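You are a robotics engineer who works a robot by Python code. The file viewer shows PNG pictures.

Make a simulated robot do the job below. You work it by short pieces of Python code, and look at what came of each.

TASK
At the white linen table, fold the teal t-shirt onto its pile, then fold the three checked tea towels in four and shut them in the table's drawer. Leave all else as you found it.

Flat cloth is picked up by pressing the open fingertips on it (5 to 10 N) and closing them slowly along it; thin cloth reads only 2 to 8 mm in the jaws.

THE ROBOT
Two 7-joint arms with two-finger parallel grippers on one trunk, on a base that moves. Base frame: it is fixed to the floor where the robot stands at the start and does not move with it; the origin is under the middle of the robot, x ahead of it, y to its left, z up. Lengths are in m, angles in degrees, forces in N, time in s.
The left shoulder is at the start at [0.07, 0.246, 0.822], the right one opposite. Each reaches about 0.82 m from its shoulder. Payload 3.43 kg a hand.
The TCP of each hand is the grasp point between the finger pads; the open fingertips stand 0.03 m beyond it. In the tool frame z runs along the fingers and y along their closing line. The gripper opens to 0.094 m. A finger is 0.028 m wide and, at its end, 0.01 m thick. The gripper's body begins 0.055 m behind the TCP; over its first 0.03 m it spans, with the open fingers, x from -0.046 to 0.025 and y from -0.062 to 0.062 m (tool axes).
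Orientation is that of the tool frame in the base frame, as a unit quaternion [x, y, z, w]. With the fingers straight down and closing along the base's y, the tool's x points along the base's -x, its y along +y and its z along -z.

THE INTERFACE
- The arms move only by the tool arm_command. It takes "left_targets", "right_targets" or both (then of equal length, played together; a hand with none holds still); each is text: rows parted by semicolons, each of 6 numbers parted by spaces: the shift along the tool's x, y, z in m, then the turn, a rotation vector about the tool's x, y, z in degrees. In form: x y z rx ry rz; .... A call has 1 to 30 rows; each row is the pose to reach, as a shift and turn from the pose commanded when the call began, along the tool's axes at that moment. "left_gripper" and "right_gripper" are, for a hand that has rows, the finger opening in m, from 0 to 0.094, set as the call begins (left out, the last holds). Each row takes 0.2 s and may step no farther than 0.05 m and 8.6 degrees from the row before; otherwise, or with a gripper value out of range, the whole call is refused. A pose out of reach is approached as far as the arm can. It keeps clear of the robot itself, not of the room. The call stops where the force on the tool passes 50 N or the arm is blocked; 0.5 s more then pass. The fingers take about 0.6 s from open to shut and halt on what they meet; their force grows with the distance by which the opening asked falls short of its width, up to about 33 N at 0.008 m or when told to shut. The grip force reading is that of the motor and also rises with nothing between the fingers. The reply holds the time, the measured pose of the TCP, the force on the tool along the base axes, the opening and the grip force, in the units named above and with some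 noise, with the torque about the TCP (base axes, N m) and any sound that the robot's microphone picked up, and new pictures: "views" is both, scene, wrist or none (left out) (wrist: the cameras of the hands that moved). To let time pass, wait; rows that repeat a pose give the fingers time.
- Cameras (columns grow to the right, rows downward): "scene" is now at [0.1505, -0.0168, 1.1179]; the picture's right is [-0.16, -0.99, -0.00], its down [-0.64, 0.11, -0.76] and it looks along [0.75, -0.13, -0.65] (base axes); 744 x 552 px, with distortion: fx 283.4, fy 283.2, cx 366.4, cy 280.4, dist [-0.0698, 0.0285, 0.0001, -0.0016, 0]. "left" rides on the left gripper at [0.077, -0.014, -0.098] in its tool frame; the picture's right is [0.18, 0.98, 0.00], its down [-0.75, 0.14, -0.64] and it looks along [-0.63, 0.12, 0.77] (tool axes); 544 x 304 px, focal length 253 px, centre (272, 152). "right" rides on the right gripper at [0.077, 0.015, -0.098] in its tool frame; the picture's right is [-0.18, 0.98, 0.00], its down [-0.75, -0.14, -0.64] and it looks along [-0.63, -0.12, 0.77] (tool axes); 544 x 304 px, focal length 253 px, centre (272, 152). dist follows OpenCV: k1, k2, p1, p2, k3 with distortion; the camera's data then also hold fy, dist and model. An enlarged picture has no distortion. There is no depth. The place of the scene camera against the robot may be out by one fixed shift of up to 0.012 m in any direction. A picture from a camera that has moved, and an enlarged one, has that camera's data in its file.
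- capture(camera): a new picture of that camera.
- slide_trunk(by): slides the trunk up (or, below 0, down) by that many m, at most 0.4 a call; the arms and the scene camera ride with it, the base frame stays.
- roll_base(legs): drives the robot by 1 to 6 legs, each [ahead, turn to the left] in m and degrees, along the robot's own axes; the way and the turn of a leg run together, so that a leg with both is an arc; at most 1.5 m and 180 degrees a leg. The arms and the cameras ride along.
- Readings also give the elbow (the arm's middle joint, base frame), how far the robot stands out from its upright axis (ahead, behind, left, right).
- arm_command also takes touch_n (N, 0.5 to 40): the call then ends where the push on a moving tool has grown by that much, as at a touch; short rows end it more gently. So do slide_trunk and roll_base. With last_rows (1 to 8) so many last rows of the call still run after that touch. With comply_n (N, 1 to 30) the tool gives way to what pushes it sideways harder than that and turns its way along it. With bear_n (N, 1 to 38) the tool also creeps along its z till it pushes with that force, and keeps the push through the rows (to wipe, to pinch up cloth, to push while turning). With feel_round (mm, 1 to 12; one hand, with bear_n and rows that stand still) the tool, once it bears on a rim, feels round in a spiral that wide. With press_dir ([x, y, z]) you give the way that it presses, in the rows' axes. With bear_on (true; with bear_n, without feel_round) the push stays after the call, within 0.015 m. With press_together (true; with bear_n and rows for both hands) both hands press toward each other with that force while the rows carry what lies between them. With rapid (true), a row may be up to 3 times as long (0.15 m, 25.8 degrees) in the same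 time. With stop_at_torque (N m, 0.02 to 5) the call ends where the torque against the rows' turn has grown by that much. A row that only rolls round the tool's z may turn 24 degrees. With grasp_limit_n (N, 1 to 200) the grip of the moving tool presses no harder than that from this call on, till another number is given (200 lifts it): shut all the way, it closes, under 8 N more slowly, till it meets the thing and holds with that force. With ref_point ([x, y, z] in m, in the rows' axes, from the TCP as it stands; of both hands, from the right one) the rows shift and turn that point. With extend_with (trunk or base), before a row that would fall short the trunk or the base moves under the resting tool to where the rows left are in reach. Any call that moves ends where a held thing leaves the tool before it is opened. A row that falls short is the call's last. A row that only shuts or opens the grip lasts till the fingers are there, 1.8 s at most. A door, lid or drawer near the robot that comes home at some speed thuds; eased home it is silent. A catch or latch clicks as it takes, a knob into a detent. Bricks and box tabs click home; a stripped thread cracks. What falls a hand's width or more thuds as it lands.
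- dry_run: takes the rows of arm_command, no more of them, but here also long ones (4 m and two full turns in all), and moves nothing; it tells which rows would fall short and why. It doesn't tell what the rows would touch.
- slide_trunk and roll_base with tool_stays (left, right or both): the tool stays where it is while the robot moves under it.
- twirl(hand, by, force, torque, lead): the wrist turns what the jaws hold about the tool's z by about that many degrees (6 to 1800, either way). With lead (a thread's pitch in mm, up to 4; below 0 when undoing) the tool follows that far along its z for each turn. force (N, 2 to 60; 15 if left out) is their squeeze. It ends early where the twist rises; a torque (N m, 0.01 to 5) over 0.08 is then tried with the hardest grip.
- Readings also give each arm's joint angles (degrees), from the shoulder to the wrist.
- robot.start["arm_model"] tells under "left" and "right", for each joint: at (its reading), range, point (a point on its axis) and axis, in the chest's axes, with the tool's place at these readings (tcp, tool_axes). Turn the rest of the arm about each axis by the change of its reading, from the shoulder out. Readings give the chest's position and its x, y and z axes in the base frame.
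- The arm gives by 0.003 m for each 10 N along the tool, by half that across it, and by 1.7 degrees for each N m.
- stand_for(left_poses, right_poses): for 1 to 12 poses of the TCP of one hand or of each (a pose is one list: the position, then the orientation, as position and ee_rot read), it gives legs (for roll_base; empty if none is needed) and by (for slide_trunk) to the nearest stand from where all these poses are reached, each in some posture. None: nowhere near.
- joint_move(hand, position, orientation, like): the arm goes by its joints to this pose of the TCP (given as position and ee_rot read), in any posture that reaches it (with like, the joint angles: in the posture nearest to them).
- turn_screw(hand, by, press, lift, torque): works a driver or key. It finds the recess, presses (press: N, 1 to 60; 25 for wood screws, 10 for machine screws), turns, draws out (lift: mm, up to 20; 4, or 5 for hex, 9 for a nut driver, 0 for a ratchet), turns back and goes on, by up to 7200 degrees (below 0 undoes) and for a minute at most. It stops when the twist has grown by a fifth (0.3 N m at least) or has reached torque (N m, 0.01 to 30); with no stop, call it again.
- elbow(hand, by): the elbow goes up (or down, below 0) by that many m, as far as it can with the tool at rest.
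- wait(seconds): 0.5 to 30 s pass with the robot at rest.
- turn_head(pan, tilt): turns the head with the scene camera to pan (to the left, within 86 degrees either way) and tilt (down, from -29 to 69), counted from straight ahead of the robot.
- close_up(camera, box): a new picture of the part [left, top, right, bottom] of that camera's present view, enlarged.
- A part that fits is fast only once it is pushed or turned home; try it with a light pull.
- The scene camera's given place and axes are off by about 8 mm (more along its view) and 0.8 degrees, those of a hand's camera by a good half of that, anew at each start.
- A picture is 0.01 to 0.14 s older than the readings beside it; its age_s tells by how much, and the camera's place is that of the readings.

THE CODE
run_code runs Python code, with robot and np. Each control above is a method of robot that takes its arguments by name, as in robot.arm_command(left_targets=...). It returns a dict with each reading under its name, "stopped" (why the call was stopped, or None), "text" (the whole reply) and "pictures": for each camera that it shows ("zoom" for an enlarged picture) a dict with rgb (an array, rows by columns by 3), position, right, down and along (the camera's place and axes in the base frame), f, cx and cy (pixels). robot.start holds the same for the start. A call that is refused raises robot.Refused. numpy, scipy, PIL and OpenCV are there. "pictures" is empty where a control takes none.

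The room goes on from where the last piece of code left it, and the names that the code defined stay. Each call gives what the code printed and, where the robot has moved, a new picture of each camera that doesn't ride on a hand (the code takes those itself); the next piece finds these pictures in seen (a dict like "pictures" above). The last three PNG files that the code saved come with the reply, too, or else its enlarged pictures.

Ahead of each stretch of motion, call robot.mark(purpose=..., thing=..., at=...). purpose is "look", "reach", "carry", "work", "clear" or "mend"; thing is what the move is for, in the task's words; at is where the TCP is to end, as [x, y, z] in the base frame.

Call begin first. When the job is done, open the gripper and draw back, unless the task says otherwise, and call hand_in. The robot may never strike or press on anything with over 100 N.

Request:
begin()

```text
The code runs in /workdir/runs/start0.
time: 0.0
left_position: [0.5715, 0.1345, 0.9386]
left_ee_rot: [0.0, 1.0, 0.001, -0.001]
left_force: [0.0, 0.0, 0.0]
left_wrist_torque: [0.0, 0.0, 0.0]
left_width: 0.0941
left_grip_force: 0.0
left_joint angles: [145.4, -4.7, 15.8, 45.7, 38.1, -124.1, 58.1]
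left_elbow: [0.257, 0.214, 1.043]
right_position: [0.3722, -0.203, 0.881]
right_ee_rot: [-0.001, 1.0, 0.0, 0.0]
right_force: [0.0, 0.0, 0.0]
right_wrist_torque: [0.0, 0.0, 0.0]
right_width: 0.0941
right_grip_force: 0.1
right_joint angles: [151.7, 52.9, 64.9, 113.4, -3.5, -125.8, 100.6]
right_elbow: [0.174, -0.461, 0.989]
trunk travel left (down, up): [-0.402, 0.438]
robot x, y, heading: [-0.0017, 0.0012, 0.3]
stands out: [0.63, 0.27, 0.31, 0.54]
chest position: [0.0001, -0.0001, 0.8223]
chest axes: [[1.0, 0.0, -0.0001], [0.0, 1.0, 0.0001], [0.0001, -0.0001, 1.0]]
head pan, tilt: [-9.5, 40.5]
at 0 s; pictures: scene
```

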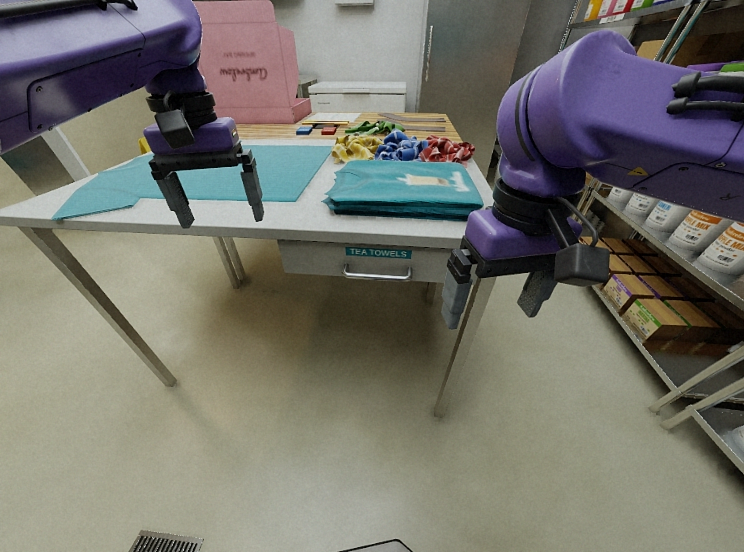

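```python
import numpy as np, cv2
from PIL import Image
print(robot.start.keys())
print(robot.start['text'] if 'text' in robot.start else '')
p=robot.start['pictures']['scene']
print({k:v for k,v in p.items() if k!='rgb'})
print(robot.start['arm_model'])
r=robot.close_up(camera='scene',box=[300,100,500,250])
Image.fromarray(r['pictures']['zoom']['rgb']).save('z1.png')
r=robot.close_up(camera='scene',box=[0,100,340,260])
Image.fromarray(r['pictures']['zoom']['rgb']).save('z2.png')
r=robot.close_up(camera='scene',box=[260,200,500,320])
Image.fromarray(r['pictures']['zoom']['rgb']).save('z3.png')
print(r['text'])
```

```text
dict_keys(['stopped', 'text', 'time', 'left_position', 'left_ee_rot', 'left_force', 'left_wrist_torque', 'left_width', 'left_grip_force', 'left_joint angles', 'left_elbow', 'right_position', 'right_ee_rot', 'right_force', 'right_wrist_torque', 'right_width', 'right_grip_force', 'right_joint angles', 'right_elbow', 'trunk travel left (down, up)', 'robot x, y, heading', 'stands out', 'chest position', 'chest axes', 'head pan, tilt', 'pictures', 'arm_model'])
time: 0.0
left_position: [0.5715, 0.1345, 0.9386]
left_ee_rot: [0.0, 1.0, 0.001, -0.001]
left_force: [0.0, 0.0, 0.0]
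left_wrist_torque: [0.0, 0.0, 0.0]
left_width: 0.0941
left_grip_force: 0.0
left_joint angles: [145.4, -4.7, 15.8, 45.7, 38.1, -124.1, 58.1]
left_elbow: [0.257, 0.214, 1.043]
right_position: [0.3722, -0.203, 0.881]
right_ee_rot: [-0.001, 1.0, 0.0, 0.0]
right_force: [0.0, 0.0, 0.0]
right_wrist_torque: [0.0, 0.0, 0.0]
right_width: 0.0941
right_grip_force: 0.1
right_joint angles: [151.7, 52.9, 64.9, 113.4, -3.5, -125.8, 100.6]
right_elbow: [0.174, -0.461, 0.989]
trunk travel left (down, up): [-0.402, 0.438]
robot x, y, heading: [-0.0017, 0.0012, 0.3]
stands out: [0.63, 0.27, 0.31, 0.54]
chest position: [0.0001, -0.0001, 0.8223]
chest axes: [[1.0, 0.0, -0.0001], [0.0, 1.0, 0.0001], [0.0001, -0.0001, 1.0]]
head pan, tilt: [-9.5, 40.5]
{'position': array([ 0.1505, -0.0168,  1.1179]), 'right': array([-1.646e-01, -9.864e-01, -1.000e-04]), 'down': array([-0.64  ,  0.1069, -0.7609]), 'along': array([ 0.7505, -0.1252, -0.6489]), 'f': 283.4, 'cx': 366.4, 'cy': 280.4, 'fy': 283.2, 'dist': array([-0.0698,  0.0285,  0.0001, -0.0016,  0.    ]), 'model': 'radial', 'age_s': 0.033}
{'left': {'at': [145.38, -4.71, 15.78, 45.67, 38.07, -124.14, 58.08], 'range': [[-66.0, 170.0], [-23.0, 147.0], [-147.0, 147.0], [2.0, 144.0], [-164.0, 164.0], [-164.0, 164.0], [-172.0, 172.0]], 'point': [[0.0699, 0.1771, 0.0001], [0.0699, 0.2463, 0.0001], [0.1191, 0.2392, 0.0713], [0.2569, 0.2146, 0.2208], [0.3548, 0.1915, 0.268], [0.5715, 0.1344, 0.3065], [0.5715, 0.1345, 0.2515]], 'axis': [[0.0, -1.0, 0.0001], [-0.823, 0.0, 0.568], [-0.5661, 0.082, -0.8203], [0.2687, 0.9591, -0.0895], [-0.953, 0.2512, -0.1691], [-0.7345, -0.4584, 0.5005], [0.0012, -0.0013, 1.0]], 'slides': [False, False, False, False, False, False, False], 'tcp': [0.5713, 0.1347, 0.1165], 'tool_axes': [[-1.0, 0.0001, 0.0012], [0.0001, 1.0, 0.0013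], [-0.0012, 0.0013, -1.0]]}, 'right': {'at': [151.68, 52.92, 64.86, 113.44, -3.5, -125.77, 100.64], 'range': [[-66.0, 170.0], [-23.0, 147.0], [-147.0, 147.0], [2.0, 144.0], [-164.0, 164.0], [-164.0, 164.0], [-172.0, 172.0]], 'point': [[0.0699, -0.177, 0.0001], [0.0699, -0.2462, 0.0001], [0.0947, -0.3155, 0.0462], [0.174, -0.461, 0.1667], [0.2484, -0.3887, 0.2063], [0.372, -0.2026, 0.2489], [0.372, -0.2027, 0.1939]], 'axis': [[0.0, -1.0, 0.0001], [0.8804, 0.0, -0.4743], [0.286, -0.7977, 0.5309], [-0.6363, 0.2562, 0.7277], [0.5437, 0.8181, 0.1873], [0.8508, 0.1605, -0.5004], [0.0, -0.001, -1.0]], 'slides': [False, False, False, False, False, False, False], 'tcp': [0.372, -0.2028, 0.0589], 'tool_axes': [[-1.0, -0.0013, 0.0], [-0.0013, 1.0, -0.001], [0.0, -0.001, -1.0]]}}
3.05 times; it has an f, cx and cy of its own
at 0 s; pictures: z1.png, z2.png, z3.png
```

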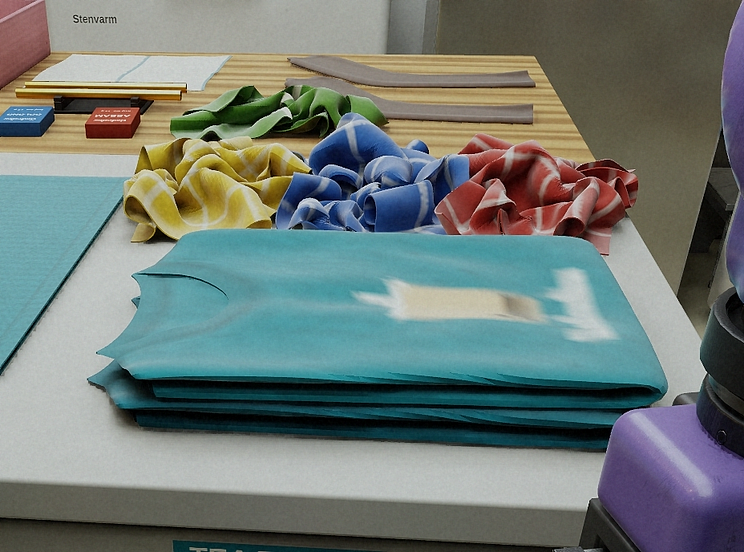

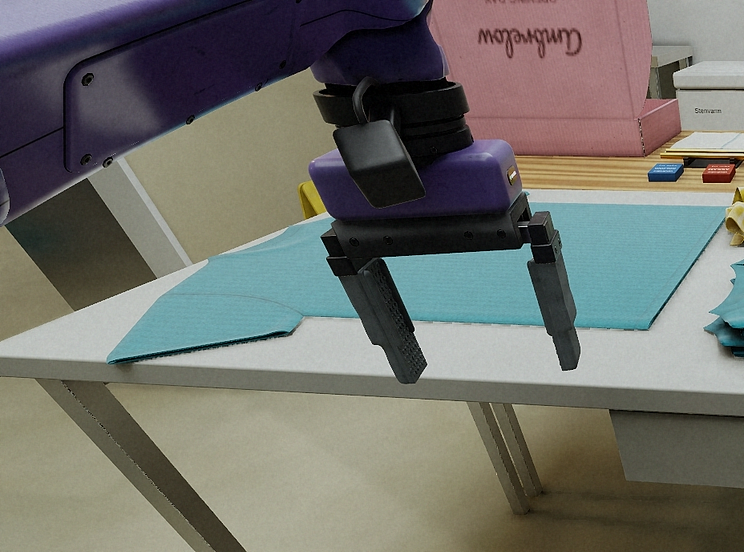

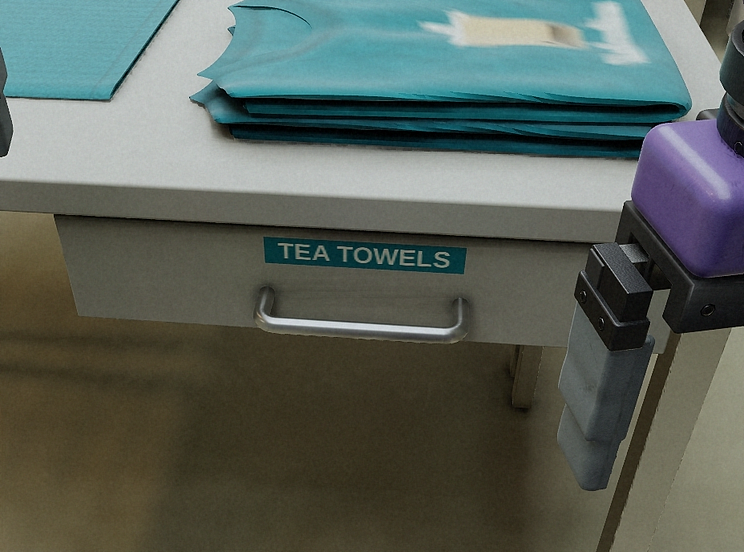

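```python
from scipy.spatial.transform import Rotation as Rot, Slerp
np.set_printoptions(precision=4,suppress=True,linewidth=150)
def ray(p,u,v):
    f=p['f']; fy=p.get('fy',f)
    if 'dist' in p and p['dist'] is not None:
        K=np.array([[f,0,p['cx']],[0,fy,p['cy']],[0,0,1]])
        xy=cv2.undistortPointsIter(np.array([[[u,v]]],float),K,np.array(p['dist'],float),None,None,(3,50,1e-9))[0,0]
    else: xy=((u-p['cx'])/f,(v-p['cy'])/fy)
    d=np.array(p['along'])+xy[0]*np.array(p['right'])+xy[1]*np.array(p['down'])
    return np.array(p['position']),d/np.linalg.norm(d)
def onz(p,u,v,z):
    o,d=ray(p,u,v); return o+d*(z-o[2])/d[2]
def proj(p,P):
    P=np.atleast_2d(np.array(P,float))-np.array(p['position'])
    x=P@p['right']; y=P@p['down']; z=P@p['along']
    x=x/z;y=y/z
    if 'dist' in p and p['dist'] is not None:
        k1,k2,p1,p2,k3=p['dist']; r2=x*x+y*y; g=1+k1*r2+k2*r2*r2+k3*r2**3
        x,y=x*g+2*p1*x*y+p2*(r2+2*x*x), y*g+p1*(r2+2*y*y)+2*p2*x*y
    return np.stack([x*p['f']+p['cx'],y*p.get('fy',p['f'])+p['cy']],-1)
def tri(*obs):
    A=np.zeros((3,3));b=np.zeros(3)
    for p,u,v in obs:
        o,d=ray(p,u,v);M=np.eye(3)-np.outer(d,d);A+=M;b+=M@o
    X=np.linalg.solve(A,b)
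    return X,[np.linalg.norm(np.cross(X-ray(*ob)[0],ray(*ob)[1])) for ob in obs]
def save(p,name,s=1):
    im=Image.fromarray(p['rgb'] if isinstance(p,dict) else p)
    if s!=1: im=im.resize((int(im.width*s),int(im.height*s)),Image.LANCZOS)
    im.save(name)
p0=robot.start['pictures']['scene']
print('legs',onz(p0,172,386,0),onz(p0,440,417,0),onz(p0,237,288,0),onz(p0,430,303,0))
for z in (0.7,0.75,0.8,0.85):
    print(z,[onz(p0,u,v,z)[:2] for u,v in [(0,212),(200,227),(460,238),(475,160),(22,228),(492,280)]])
pl0=robot.capture(camera='left')['pictures']['left']; pr0=robot.capture(camera='right')['pictures']['right']
save(pl0,'l.png',1.5);save(pr0,'r.png',1.5);save(p0,'s.png',2)
print({k:v for k,v in pl0.items() if k!='rgb'})
print({k:v for k,v in pr0.items() if k!='rgb'})
```

```text
legs [0.8874 0.7111 0.    ] [ 0.5786 -0.3822  0.    ] [1.5016 0.5397 0.    ] [ 1.193  -0.5508  0.    ]
0.7 [array([1.1766, 1.0361]), array([0.9597, 0.3538]), array([ 0.7707, -0.3852]), array([ 1.4168, -0.7506]), array([1.048 , 0.8917]), array([ 0.5874, -0.384 ])]
0.75 [array([1.0538, 0.9101]), array([0.8629, 0.3094]), array([ 0.6965, -0.3411]), array([ 1.2653, -0.6628]), array([0.9407, 0.783 ]), array([ 0.5352, -0.3401])]
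0.8 [array([0.931 , 0.7841]), array([0.7661, 0.2651]), array([ 0.6223, -0.2971]), array([ 1.1138, -0.575 ]), array([0.8333, 0.6743]), array([ 0.4829, -0.2961])]
0.85 [array([0.8083, 0.6582]), array([0.6693, 0.2208]), array([ 0.5481, -0.253 ]), array([ 0.9623, -0.4872]), array([0.7259, 0.5656]), array([ 0.4306, -0.2522])]
{'position': array([0.4942, 0.1195, 1.0366]), 'right': array([-0.1833,  0.983 ,  0.0021]), 'down': array([0.7548, 0.1394, 0.641 ]), 'along': array([ 0.6298,  0.1191, -0.7676]), 'f': 252.9, 'cx': 272.0, 'cy': 152.0, 'age_s': 0.048}
{'position': array([ 0.2955, -0.188 ,  0.9796]), 'right': array([ 0.1836,  0.983 , -0.0006]), 'down': array([ 0.7541, -0.1405,  0.6416]), 'along': array([ 0.6306, -0.1182, -0.7671]), 'f': 252.9, 'cx': 272.0, 'cy': 152.0, 'age_s': 0.028}
at 0 s; pictures: l.png, r.png, s.png
```

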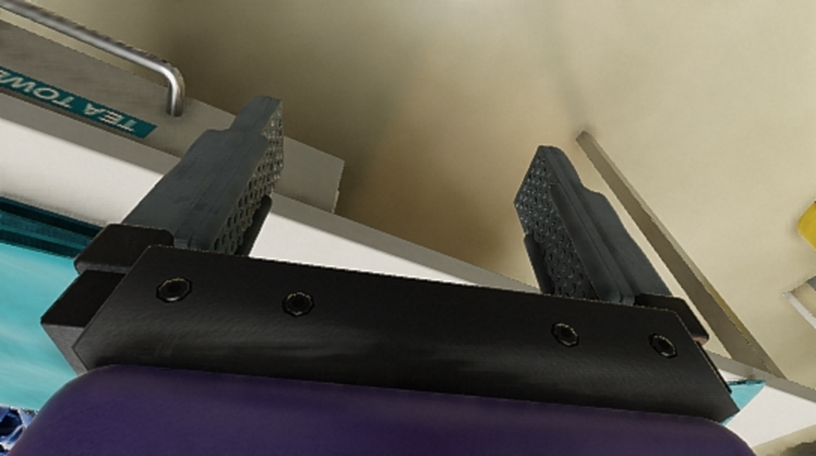

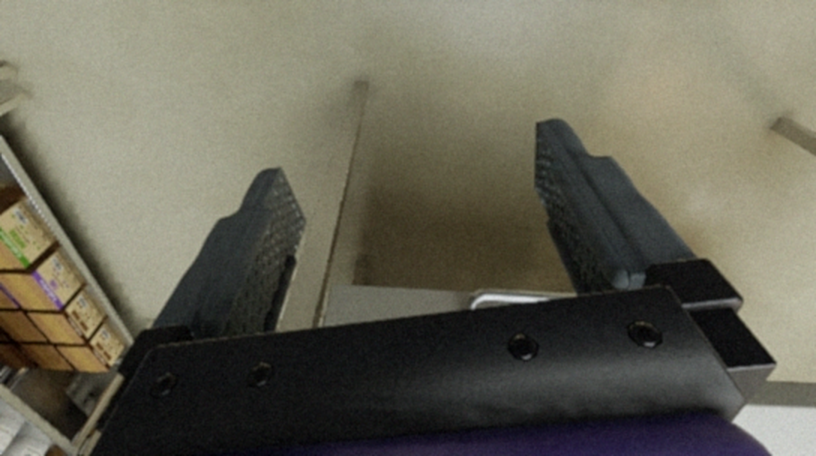

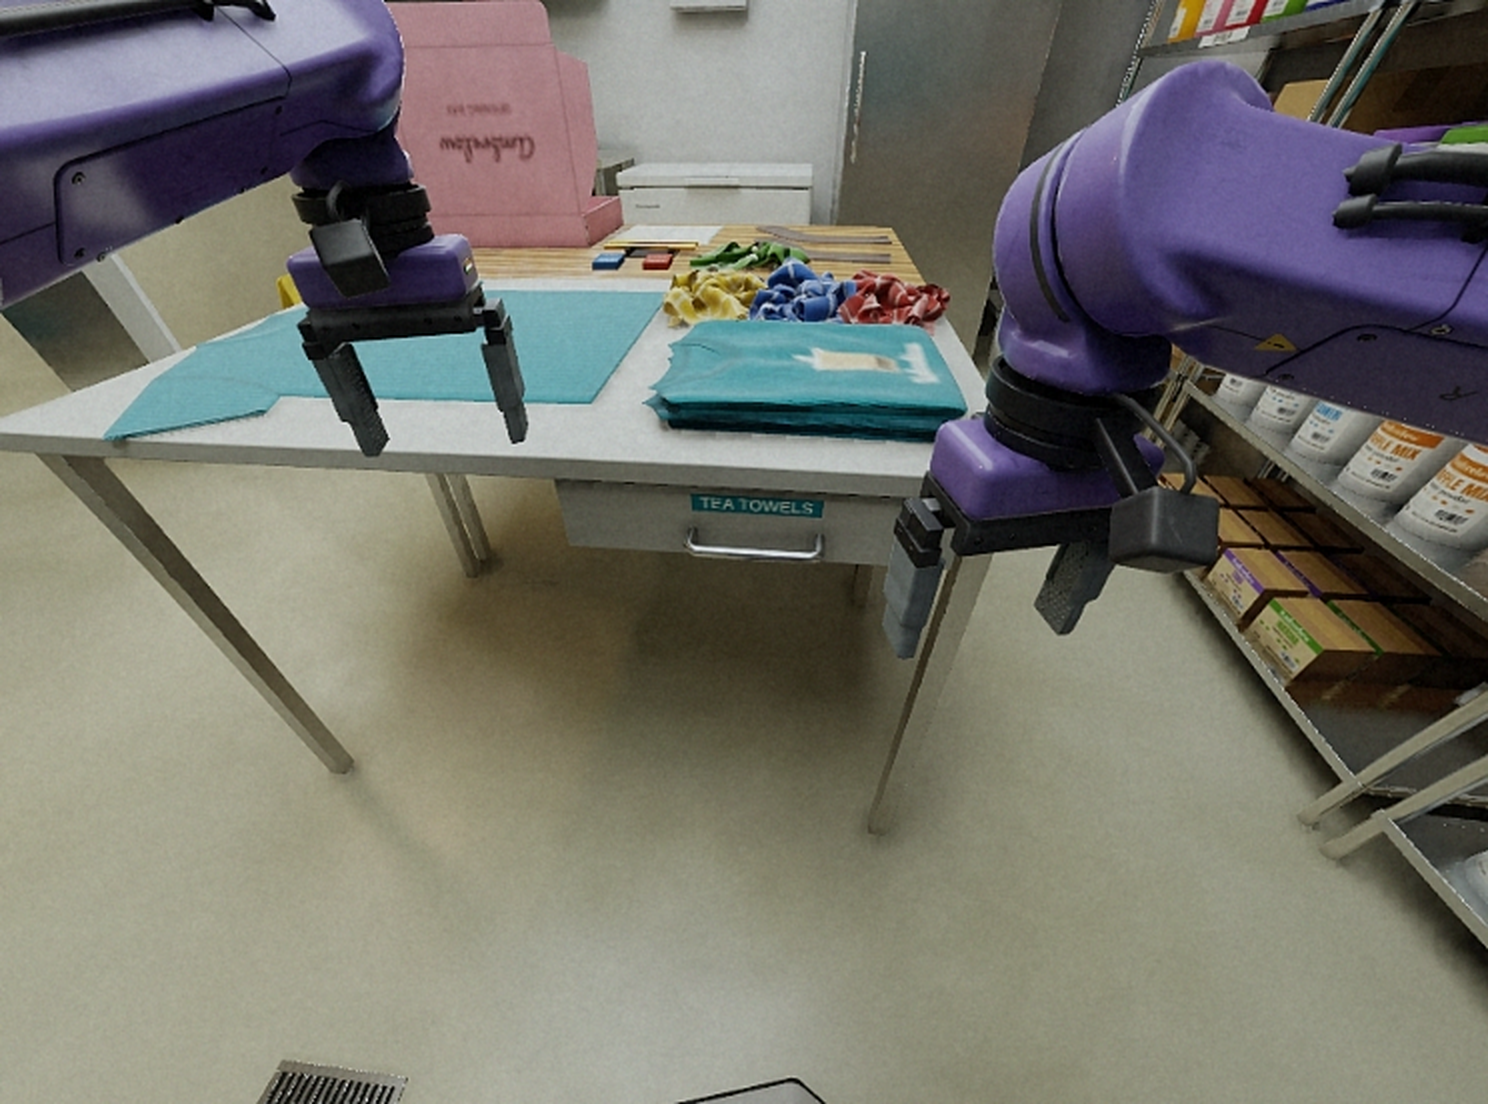

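```python
# handle's left foot, label corner, drawer's lower left corner: scene vs left cam
print(tri((p0,346.5,265),(pl0,178/1.5,112/1.5)))
print(tri((p0,284,272.5),(pl0,345/1.5,161/1.5)))
print(tri((p0,345.5,247),(pl0,143/1.5,138/1.5)))
print(tri((p0,172,386),(pl0,581/1.5,132/1.5)))
print(tri((p0,52,219.5),(pl0,765/1.5,381/1.5)))
th=np.radians(-15.8); n=np.array([np.cos(th),np.sin(th),0]); l=np.array([-np.sin(th),np.cos(th),0])
for z in (0.80,0.82):
  print(z)
  for nm,u,v in [('edge',200,227),('edge',460,238),('edgeL',0,212),('backR',473,160),('back',300,140),('hemN',296,201.5),('hemF',334,146),('pit',137,199),('slv1',52,219),('slv2',132,206),('sh',98,172),('pileNL',330,213),('pileNR',478,220),('yel',345,160),('red',460,162)]:
    P=onz(p0,u,v,z); print(nm,round(P@n,3),round(P@l,3))
```

```text
(array([ 0.6628, -0.0536,  0.7235]), [np.float64(0.004351344253229413), np.float64(0.004351344253229346)])
(array([0.6988, 0.0918, 0.6957]), [np.float64(0.001280967088941278), np.float64(0.001280967088941234)])
(array([ 0.6613, -0.0546,  0.7745]), [np.float64(0.0029752669456949202), np.float64(0.002975266945694854)])
(array([ 0.8952,  0.7195, -0.0118]), [np.float64(0.0005783161143503876), np.float64(0.0005783161143503465)])
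(array([0.8233, 0.5955, 0.8191]), [np.float64(0.0016784301972407863), np.float64(0.0016784301972409211)])
0.8
edge 0.665 0.464
edge 0.68 -0.116
edgeL 0.682 1.008
backR 1.227 -0.243
back 1.418 0.453
hemN 0.814 0.283
hemF 1.337 0.288
pit 0.794 0.731
slv1 0.666 0.854
slv2 0.752 0.712
sh 0.982 1.028
pileNL 0.76 0.181
pileNR 0.766 -0.171
yel 1.164 0.213
red 1.196 -0.192
0.82
edge 0.633 0.436
edge 0.646 -0.108
edgeL 0.649 0.946
backR 1.159 -0.226
back 1.338 0.426
hemN 0.772 0.266
hemF 1.262 0.271
pit 0.753 0.686
slv1 0.633 0.802
slv2 0.714 0.668
sh 0.93 0.965
pileNL 0.721 0.171
pileNR 0.728 -0.159
yel 1.1 0.201
red 1.13 -0.178
at 0 s; pictures: none, as the robot has not moved
```

```python
robot.mark(purpose="reach",thing="teal t-shirt",at=[0.5715,0.1345,1.24])
r=robot.slide_trunk(by=0.30)
print(r['text'])
p1=robot.capture(camera='scene')['pictures']['scene']
save(p1,'s.png',2)
```

```text
time: 4.3
left_position: [0.5718, 0.1343, 1.2379]
left_ee_rot: [0.0, 1.0, 0.001, -0.001]
left_force: [0.2, -0.1, -0.3]
left_wrist_torque: [0.0, 0.03, -0.01]
left_width: 0.0941
left_grip_force: 0.1
left_joint angles: [145.5, -4.7, 15.7, 45.9, 38.0, -123.9, 57.9]
left_elbow: [0.257, 0.214, 1.344]
right_position: [0.3726, -0.2033, 1.18]
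right_ee_rot: [-0.001, 1.0, 0.0, 0.0]
right_force: [0.3, -0.8, -0.3]
right_wrist_torque: [0.09, 0.02, -0.01]
right_width: 0.0941
right_grip_force: 0.1
right_joint angles: [151.5, 53.1, 65.0, 113.6, -3.7, -125.7, 100.7]
right_elbow: [0.174, -0.462, 1.288]
trunk travel left (down, up): [-0.702, 0.138]
robot x, y, heading: [-0.0017, 0.0012, 0.3]
stands out: [0.63, 0.27, 0.31, 0.54]
chest position: [0.0004, -0.0002, 1.1225]
chest axes: [[1.0, 0.0, -0.0004], [0.0, 1.0, 0.0001], [0.0004, -0.0001, 1.0]]
head pan, tilt: [-9.5, 40.4]
at 4 s; pictures: scene, s.png
```

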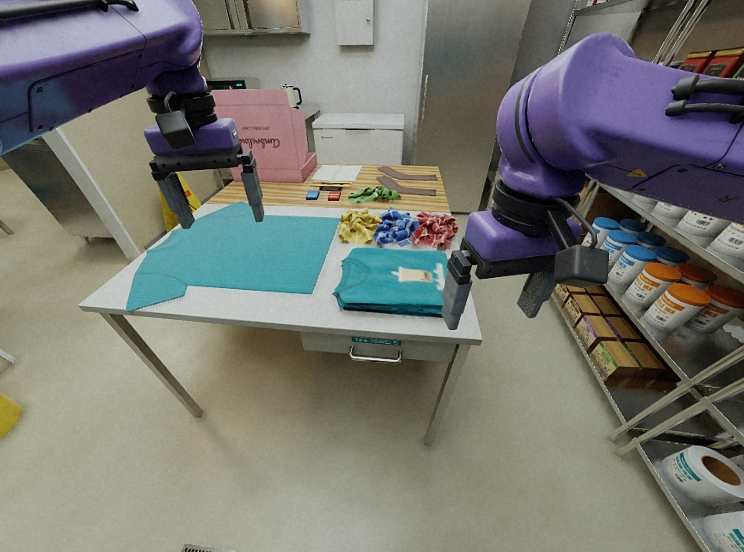

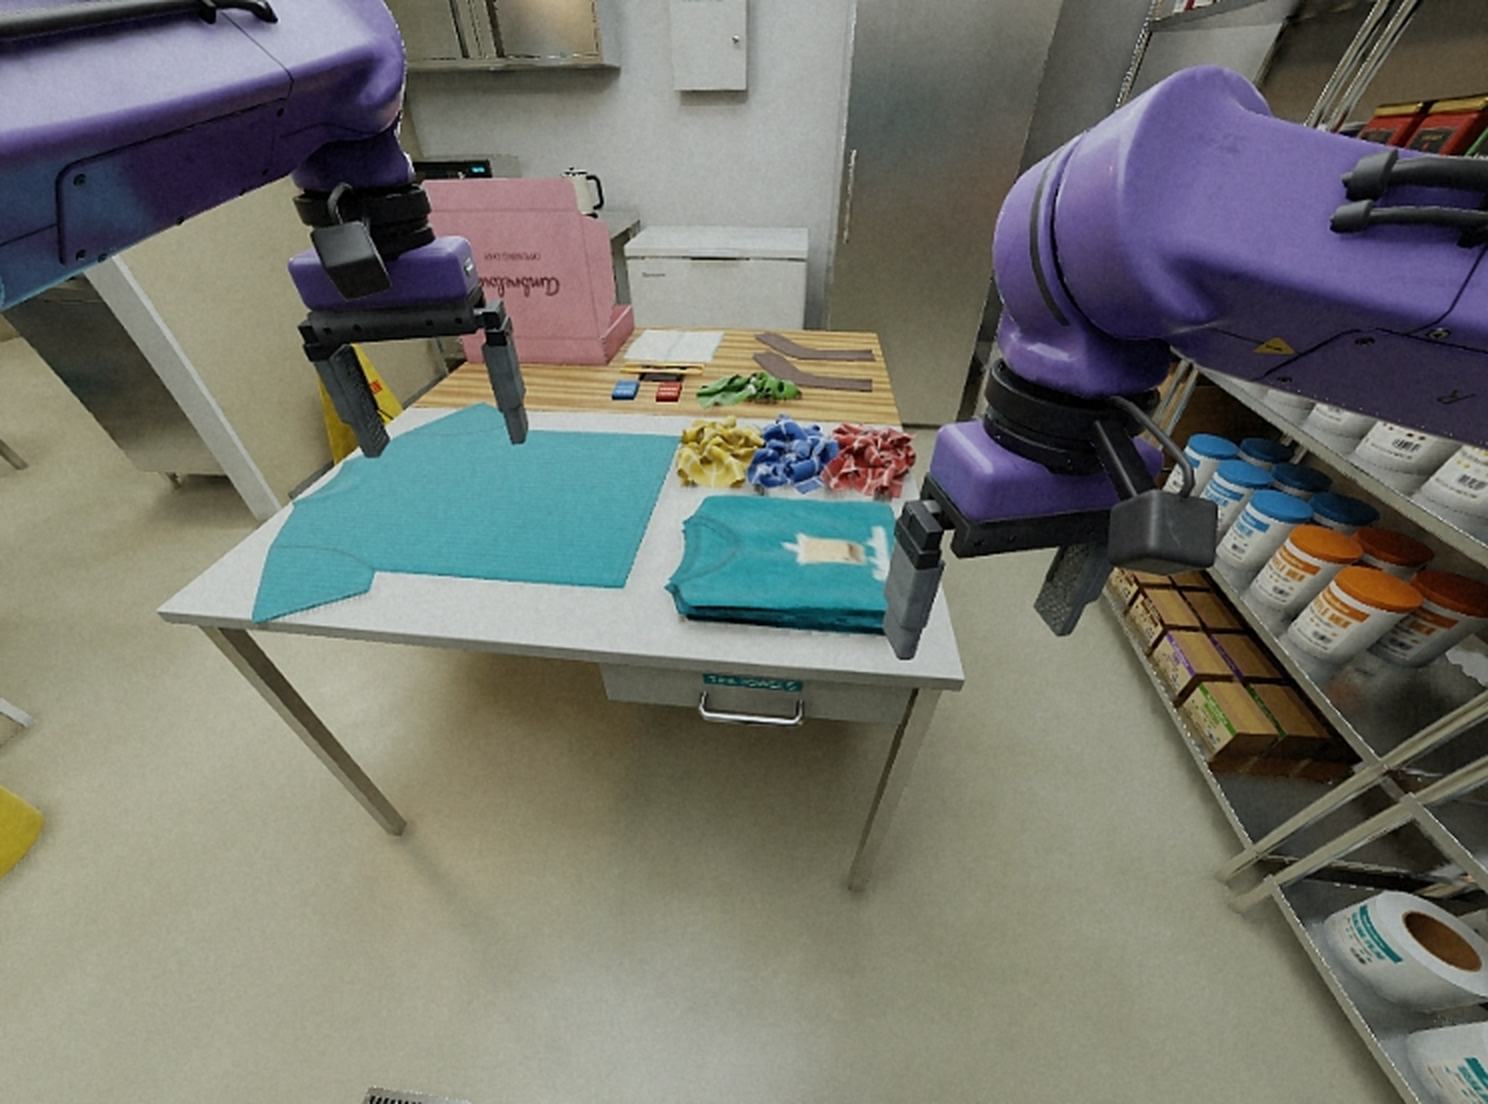

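```python
print(tri((p0,52,219.5),(p1,126,310.5)))
print(tri((p0,296,201.5),(p1,312,293.3)))
print(tri((p0,334,146),(p1,340.5,218)))
print(tri((p0,132,206),(p1,184,296)))
print(tri((p0,172,386),(p1,200,418)))
def zoom(box,cam='scene',name=None):
    z=robot.close_up(camera=cam,box=[int(b) for b in box])['pictures']['zoom']
    if name: save(z,name)
    return z
za=zoom([70,180,350,330],name='z1.png'); zb=zoom([320,190,490,350],name='z2.png'); zc=zoom([290,310,490,380],name='z3.png')
```

```text
(array([0.8231, 0.596 , 0.8207]), [np.float64(0.00012101814267807672), np.float64(0.0001210181426781361)])
(array([0.803 , 0.044 , 0.8258]), [np.float64(0.0007940671916507755), np.float64(0.0007940671916507714)])
(array([ 1.2701, -0.0854,  0.8248]), [np.float64(0.003600051889370317), np.float64(0.0036000518893703386)])
(array([0.8531, 0.4368, 0.827 ]), [np.float64(0.0010912951963275002), np.float64(0.0010912951963273658)])
(array([0.855 , 0.6801, 0.0484]), [np.float64(0.0007034921800342105), np.float64(0.0007034921800340925)])
at 4 s; pictures: z1.png, z2.png, z3.png
```

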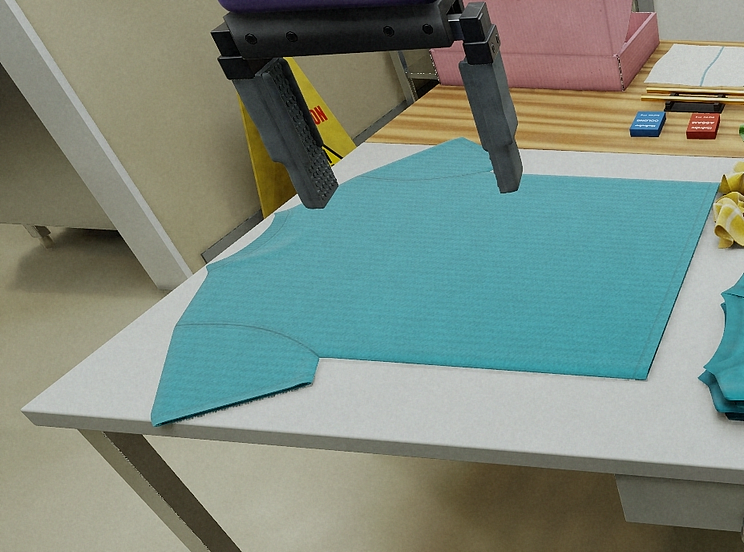

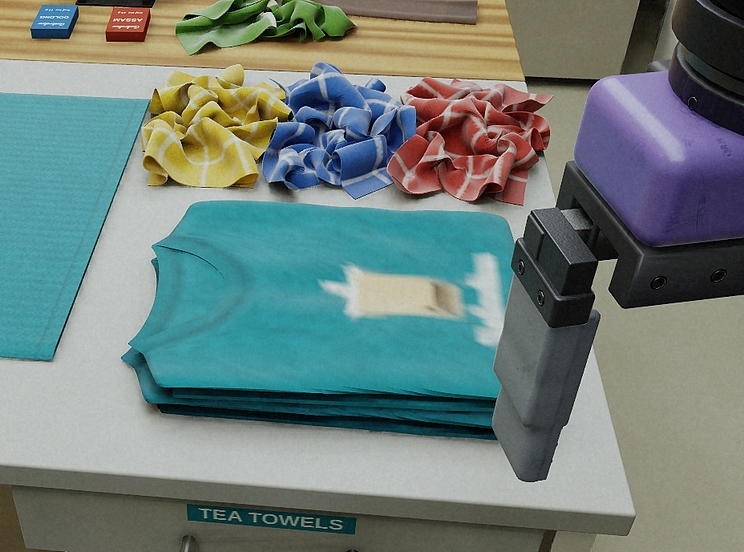

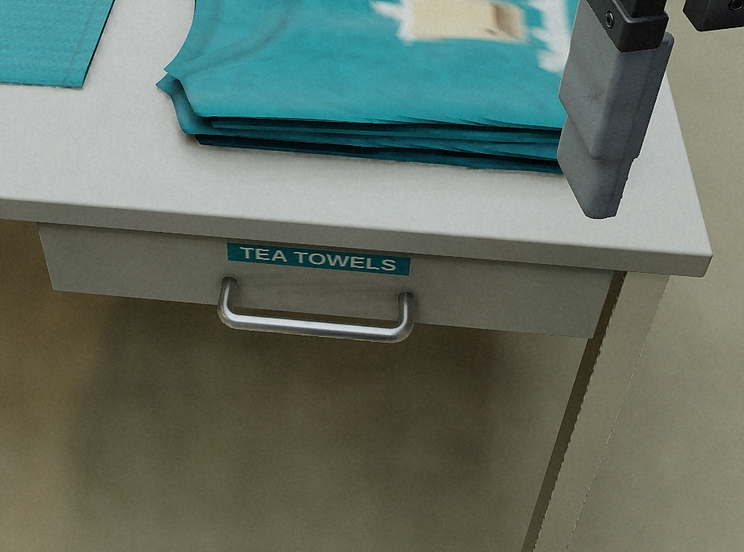

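```python
ZT=0.82
FL=onz(za,22,410,ZT); FR=onz(zb,634,514,ZT); BR=onz(zb,526,81,ZT); BL=onz(za,364,143,ZT)
print(FL,FR,BR,BL, np.linalg.norm(FL-FR),np.linalg.norm(BR-FR),np.linalg.norm(BL-FL))
d=(FL-FR)/np.linalg.norm(FL-FR); print(np.degrees(np.arctan2(-d[0],d[1])))
# table frame: origin front right corner; a = away from robot, b = to the left
TB=d.copy(); TA=np.array([d[1],-d[0],0]); TO=FR.copy()
def W(a,b,h=0): return TO+a*TA+b*TB+np.array([0,0,h])
def T(P): 
    q=np.array(P,float)-TO; return np.array([q@TA,q@TB,q[2]])
def topview(p,a0=-0.1,a1=0.85,b0=-0.1,b1=1.3,h=0,s=1000,grid=0.1,name='top.png',pts=[]):
    H=int((a1-a0)*s);Wd=int((b1-b0)*s)
    A,B=np.meshgrid(a1-np.arange(H)/s,b1-np.arange(Wd)/s,indexing='ij')
    P=TO+A[...,None]*TA+B[...,None]*TB+np.array([0,0,h])
    uv=proj(p,P.reshape(-1,3)).reshape(H,Wd,2).astype(np.float32)
    im=cv2.remap(p['rgb'],uv[...,0],uv[...,1],cv2.INTER_CUBIC)
    raw=im.copy()
    if grid:
        ov=im.copy()
        for a in np.arange(np.ceil(a0/grid)*grid,a1,grid):
            y=int(round((a1-a)*s)); cv2.line(ov,(0,y),(Wd,y),(255,0,255),1); cv2.putText(im,'%.2f'%a,(2,y-2),0,0.45,(255,255,0),1);cv2.putText(ov,'%.2f'%a,(2,y-2),0,0.45,(255,255,0),1)
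        for b in np.arange(np.ceil(b0/grid)*grid,b1,grid):
            x=int(round((b1-b)*s)); cv2.line(ov,(x,0),(x,H),(255,0,255),1); cv2.putText(im,'%.2f'%b,(x+2,12),0,0.45,(255,255,0),1);cv2.putText(ov,'%.2f'%b,(x+2,12),0,0.45,(255,255,0),1)
        im=cv2.addWeighted(im,0.72,ov,0.28,0)
    for q in pts: cv2.circle(im,(int((b1-q[1])*s),int((a1-q[0])*s)),4,(255,0,0),1)
    if name: save(im,name)
    return raw
topview(p1)
print('robot',T([0,0,0]))
for nm,u,v in [('hemN',647,378),('hemF',718,183),('pitN',319,358),('slvN1',152,423),('slvN2',314,382),('shN',175,325),('neckN',206,265),('neckF',275,213),('slvF1',462,138),('pitF',495,173)]:
    print(nm,T(onz(za,u,v,ZT+0.004)))
AM=robot.start['arm_model']
def fk(hand,q,full=False):
    m=AM[hand]; R=np.eye(3); t=np.zeros(3); pts=[];axs=[]
    for i in range(7):
        ax=np.array(m['axis'][i]);ax=ax/np.linalg.norm(ax); pt=np.array(m['point'][i])
        pts.append(R@pt+t);axs.append(R@ax)
        Ri=Rot.from_rotvec(ax*np.radians(q[i]-m['at'][i])).as_matrix()
        t=R@(pt-Ri@pt)+t; R=R@Ri
    P=R@np.array(m['tcp'])+t; Rt=R@np.array(m['tool_axes']).T
    return (P,Rt,np.array(pts),np.array(axs)) if full else (P,Rt)
print(fk('left',r['left_joint angles']),fk('right',r['right_joint angles']))
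```

```text
[0.8705 0.7534 0.82  ] [ 0.5553 -0.3945  0.82  ] [ 1.2497 -0.5926  0.82  ] [1.5473 0.5565 0.82  ] 1.1904021064232366 0.7221061565402659 0.7049018050388147
-15.3546074905011
robot [-0.6399  0.2334 -0.82  ]
hemN [0.122  0.4873 0.004 ]
hemF [0.6107 0.4869 0.004 ]
pitN [0.1158 0.8995 0.004 ]
slvN1 [-0.0068  1.0209  0.004 ]
slvN2 [0.0746 0.88   0.004 ]
shN [0.1578 1.1246 0.004 ]
neckN [0.2906 1.1822 0.004 ]
neckF [0.4392 1.1764 0.004 ]
slvF1 [0.7364 1.0005 0.004 ]
pitF [0.6068 0.8809 0.004 ]
(array([0.5712, 0.1349, 0.1162]), array([[-1.    ,  0.0001, -0.0006],
       [ 0.0001,  1.    ,  0.0011],
       [ 0.0006,  0.0011, -1.    ]])) (array([ 0.372 , -0.203 ,  0.0581]), array([[-1.    , -0.0008,  0.0008],
       [-0.0008,  1.    , -0.0002],
       [-0.0008, -0.0002, -1.    ]]))
at 4 s; pictures: top.png
```

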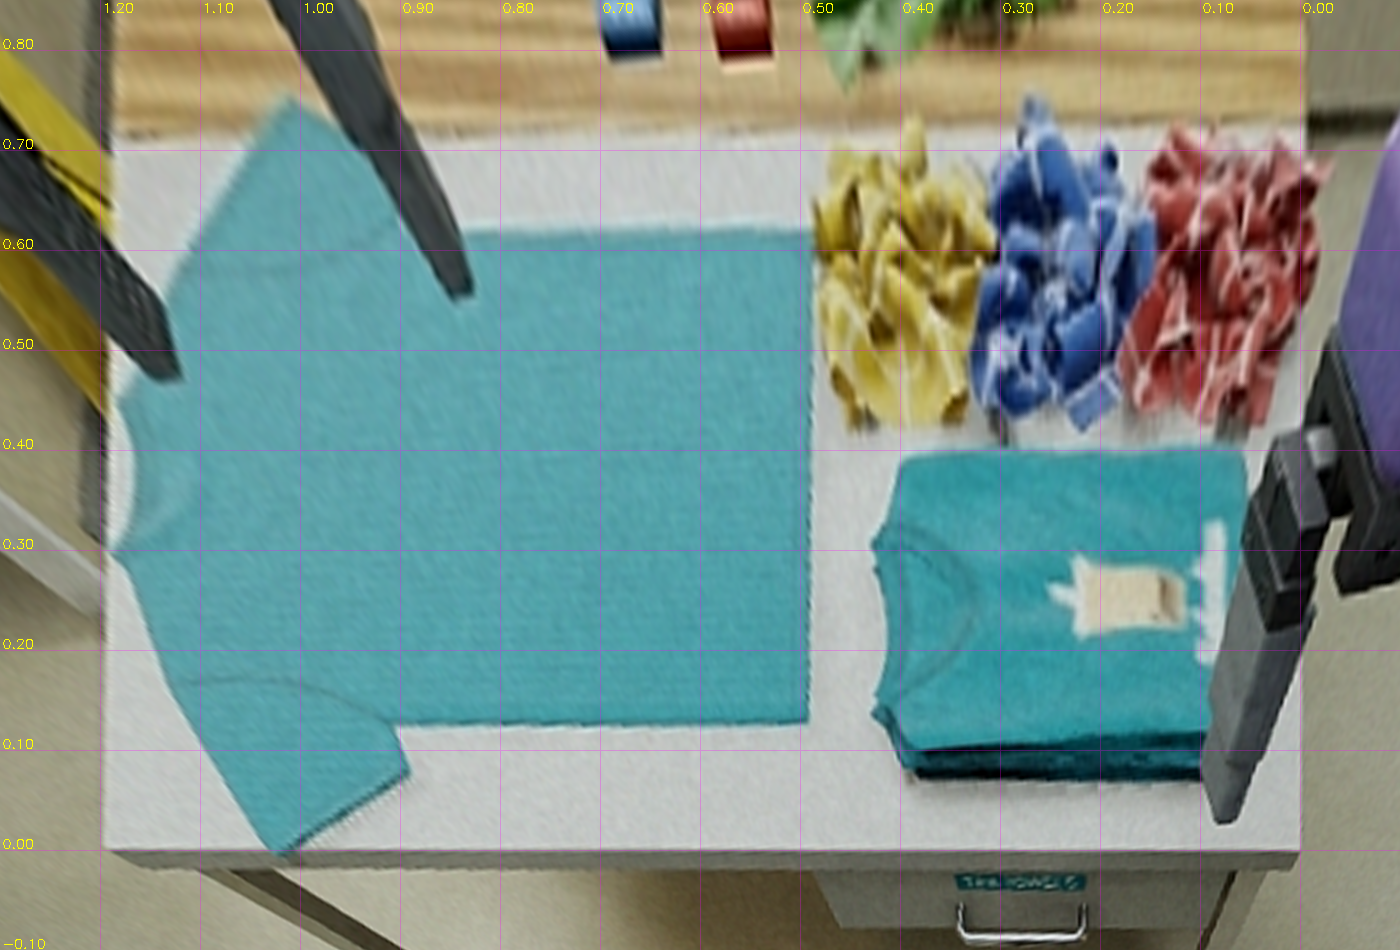

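```python
def Rtool(yaw=0,tilt=0,roll=0):
    # yaw about vertical (0: closing along table b); tilt>0: fingers lean toward the hand's forward direction (about closing axis)
    R0=np.stack([-TA,TB,np.array([0,0,-1.])],1)
    return Rot.from_euler('z',yaw,degrees=True).as_matrix()@R0@Rot.from_euler('y',-tilt,degrees=True).as_matrix()@Rot.from_euler('x',roll,degrees=True).as_matrix()
def quat(R): return Rot.from_matrix(R).as_quat()
print(Rtool(0,30)[:,2])
def pose(tip,R): return list(map(float,np.r_[tip-0.03*R[:,2],quat(R)]))
def standT(legs):
    x,y,h=r['robot x, y, heading']; h=np.radians(h)
    for s,t in legs:
        t=np.radians(t)
        if abs(t)<1e-6: x+=s*np.cos(h);y+=s*np.sin(h)
        else: x+=s/t*(np.sin(h+t)-np.sin(h)); y+=-s/t*(np.cos(h+t)-np.cos(h))
        h+=t
    return T([x,y,0])[:2],np.degrees(h)+15.35
for tilt in (0,15,30,45):
    R=Rtool(0,tilt)
    s=robot.stand_for(left_poses=[pose(W(0.595,1.08),R),pose(W(0.14,1.08),Rtool())],right_poses=[pose(W(0.595,0.52),R),pose(W(0.14,0.52),Rtool())])
    print(tilt,s['text'])
    if s.get('legs') is not None: print(standT(s['legs']))
```

```text
[ 0.4822 -0.1324 -0.866 ]
0 legs: None
by: None
15 legs: [[0.0, 18.4], [0.7115, 0.0], [0.0, -33.4]]
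by: 0.1
(array([-0.0524,  0.6325]), np.float64(0.6500000000000039))
30 legs: [[0.0, 18.4], [0.7115, 0.0], [0.0, -33.4]]
by: 0.1
(array([-0.0524,  0.6325]), np.float64(0.6500000000000039))
45 legs: [[0.0, 18.4], [0.7115, 0.0], [0.0, -33.4]]
by: 0.1
(array([-0.0524,  0.6325]), np.float64(0.6500000000000039))
at 4 s; pictures: scene
```

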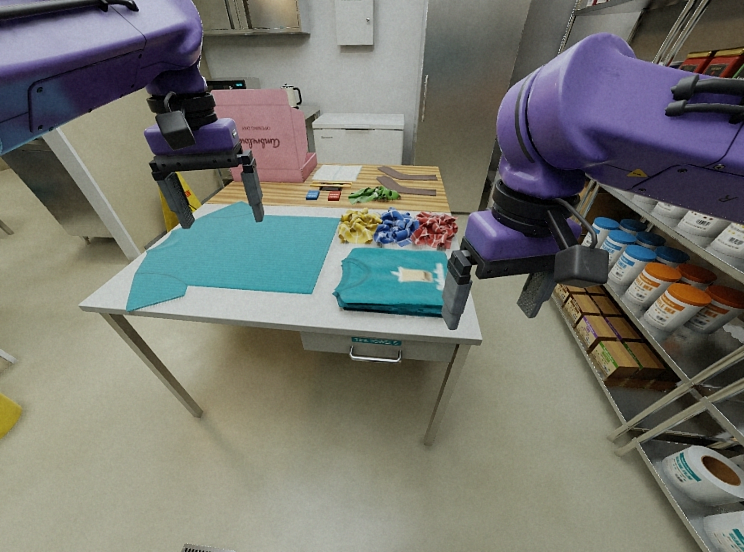

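```python
robot.mark(purpose="look",thing="white linen table",at=[0.5718,0.1343,1.2379])
r=robot.turn_head(pan=0,tilt=62)
p2=r['pictures']['scene']; print({k:v for k,v in p2.items() if k!='rgb'})
```

```text
{'position': array([ 0.1249, -0.0001,  1.3845]), 'right': array([ 0.0007, -1.    , -0.0001]), 'down': array([-0.8836, -0.0005, -0.4682]), 'along': array([ 0.4682,  0.0004, -0.8836]), 'f': 283.4, 'cx': 366.4, 'cy': 280.4, 'fy': 283.2, 'dist': array([-0.0698,  0.0285,  0.0001, -0.0016,  0.    ]), 'model': 'radial', 'age_s': 0.047}
at 6 s; pictures: scene
```

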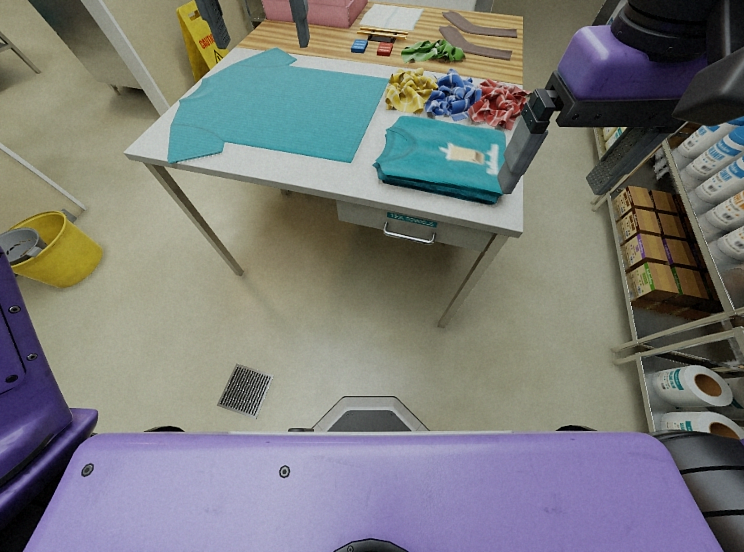

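```python
print(tri((p0,397,539.5),(p2,396,396.5)))
print('bucket',T(onz(p2,95,275,0)),T(onz(p2,60,288,0)))
print('leg',T(onz(p2,240,275,0)),T(onz(p2,441,326,0)), T(onz(p2,155,167,0.79)))
print('corners',T(onz(p2,124,152,ZT)),T(onz(p2,523,231,ZT)))
from scipy.optimize import least_squares
def planlegs(a,b,hd,th1):
    h0=r['robot x, y, heading'][2]+15.35
    f=lambda s: standT([[s[0],th1],[s[1],hd-h0-th1]])[0]-np.array([a,b])
    s=least_squares(f,[0.3,0.3]).x
    return [[float(s[0]),th1],[float(s[1]),float(hd-h0-th1)]],np.abs(f(s)).max()
for th1 in (60,70,80,90): print(planlegs(-0.17,0.80,0,th1))
topview(p2)
```

```text
(array([ 0.1754, -0.0486,  0.8432]), [np.float64(0.004656286854068842), np.float64(0.004656286854068853)])
bucket [-0.1955  1.9882 -0.82  ] [-0.3194  2.1205 -0.82  ]
leg [ 0.0317  1.1587 -0.82  ] [ 0.0341  0.0219 -0.82  ] [-0.002   1.0988 -0.03  ]
corners [0.0066 1.1959 0.    ] [ 0.0124 -0.0014  0.    ]
([[1.2117863416910009, 60], [-0.45926068065561776, -75.65]], np.float64(4.4834900514434395e-09))
([[0.736987151606826, 70], [0.049712467908709534, -85.65]], np.float64(2.71328487455591e-10))
([[0.2406383569747298, 80], [0.5819619522943936, -95.65]], np.float64(1.0566547636869927e-10))
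([[-0.278304465692994, 90], [1.1388810724482796, -105.65]], np.float64(4.319648805317655e-10))
at 6 s; pictures: top.png
```

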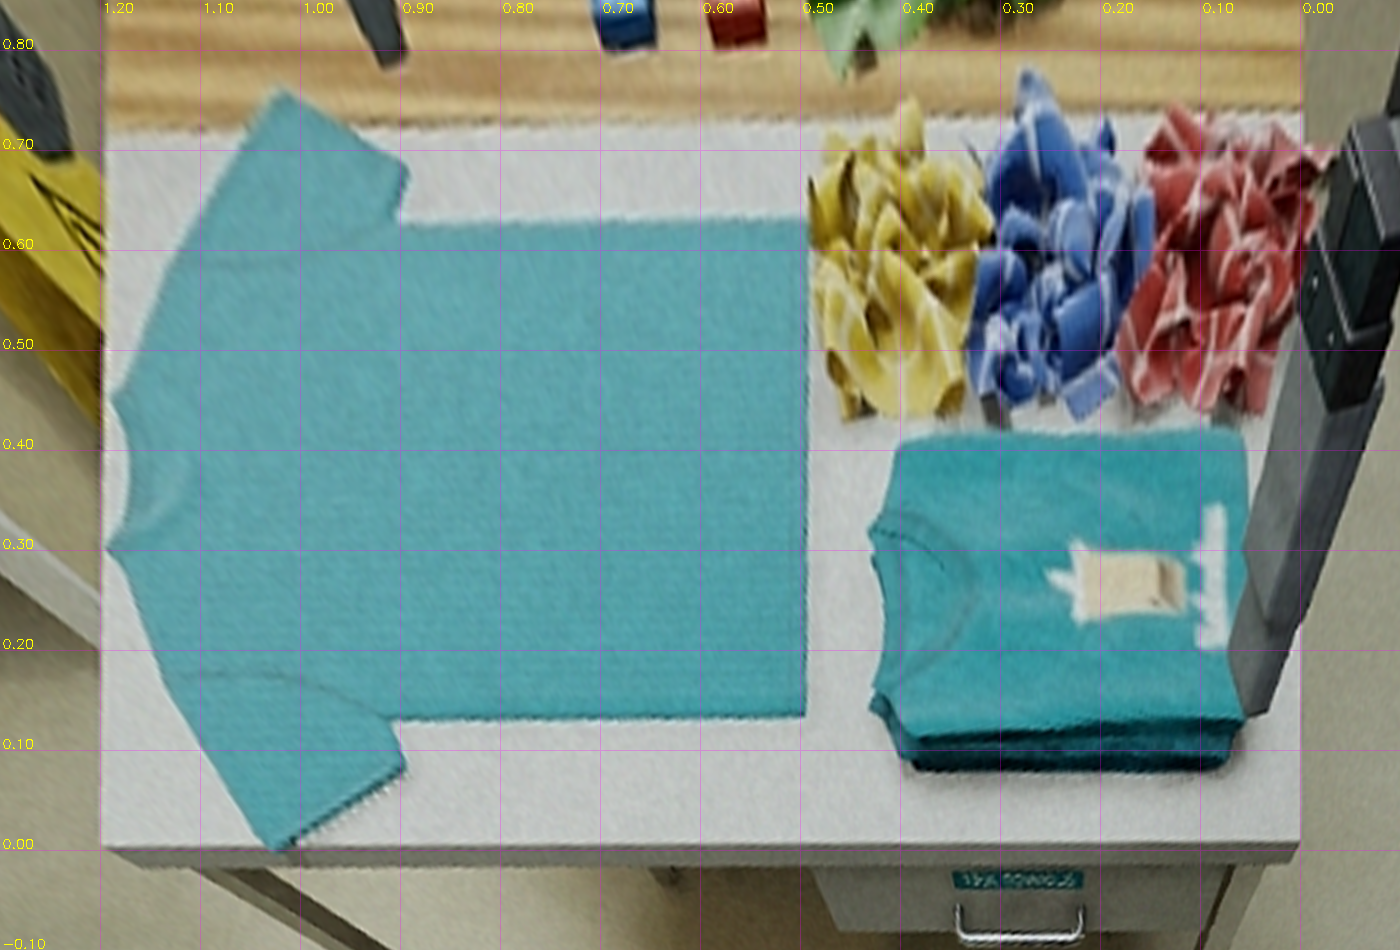

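```python
HT=np.degrees(np.arctan2(TA[1],TA[0]))
def simlegs(legs,st=None):
    x,y,h=st if st is not None else r['robot x, y, heading']; h=np.radians(h)
    for s,t in legs:
        t=np.radians(t)
        if abs(t)<1e-6: x+=s*np.cos(h);y+=s*np.sin(h)
        else: x+=s/t*(np.sin(h+t)-np.sin(h)); y+=-s/t*(np.cos(h+t)-np.cos(h))
        h+=t
    return np.r_[T([x,y,0])[:2],np.degrees(h)-HT]
def plan3(a,b,hd,r1=0.1,r2=0.1,guess=(50,0.4)):
    h0=r['robot x, y, heading'][2]-HT
    def legs(v):
        t2=hd-h0-v[0]
        return [[float(r1*abs(np.radians(v[0]))),float(v[0])],[float(v[1]),0.0],[float(r2*abs(np.radians(t2))),float(t2)]]
    s=least_squares(lambda v: simlegs(legs(v))[:2]-np.array([a,b]),guess)
    return legs(s.x)
legs=plan3(-0.42,0.77,0); print(legs,simlegs(legs))
robot.mark(purpose="reach",thing="teal t-shirt",at=list(map(float,W(0.15,0.9,0.42))))
r=robot.roll_base(legs=legs)
print(r['text']); print(simlegs([]))
p3=r['pictures']['scene']; topview(p3)
```

```text
[[0.11601581041971319, 66.47216293839445], [0.3704833184359722, 0.0], [0.1433382548013743, -82.12677042889555]] [-0.42  0.77 -0.  ]
time: 15.2
left_position: [0.9491, 0.4318, 1.2397]
left_ee_rot: [0.135, 0.991, 0.001, -0.001]
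left_force: [0.3, -0.3, 0.0]
left_wrist_torque: [0.04, 0.04, 0.0]
left_width: 0.0941
left_grip_force: 0.1
left_joint angles: [149.2, -4.3, 15.8, 50.7, 37.0, -121.3, 56.7]
left_elbow: [0.652, 0.6, 1.355]
right_position: [0.6672, 0.1605, 1.1814]
right_ee_rot: [0.134, 0.991, 0.0, -0.001]
right_force: [0.2, 0.2, -0.4]
right_wrist_torque: [-0.04, 0.03, 0.02]
right_width: 0.0941
right_grip_force: 0.1
right_joint angles: [153.5, 54.0, 64.8, 115.5, -2.6, -125.9, 101.8]
right_elbow: [0.399, -0.036, 1.289]
trunk travel left (down, up): [-0.703, 0.137]
robot x, y, heading: [0.3615, 0.4555, -15.5]
stands out: [0.63, 0.27, 0.31, 0.54]
chest position: [0.3729, 0.4522, 1.1245]
chest axes: [[0.9638, -0.2664, -0.0108], [0.2664, 0.9638, 0.0007], [0.0103, -0.0036, 0.9999]]
head pan, tilt: [0.0, 62.1]
[-0.4119  0.7684 -0.1454]
at 15 s; pictures: scene, top.png
```

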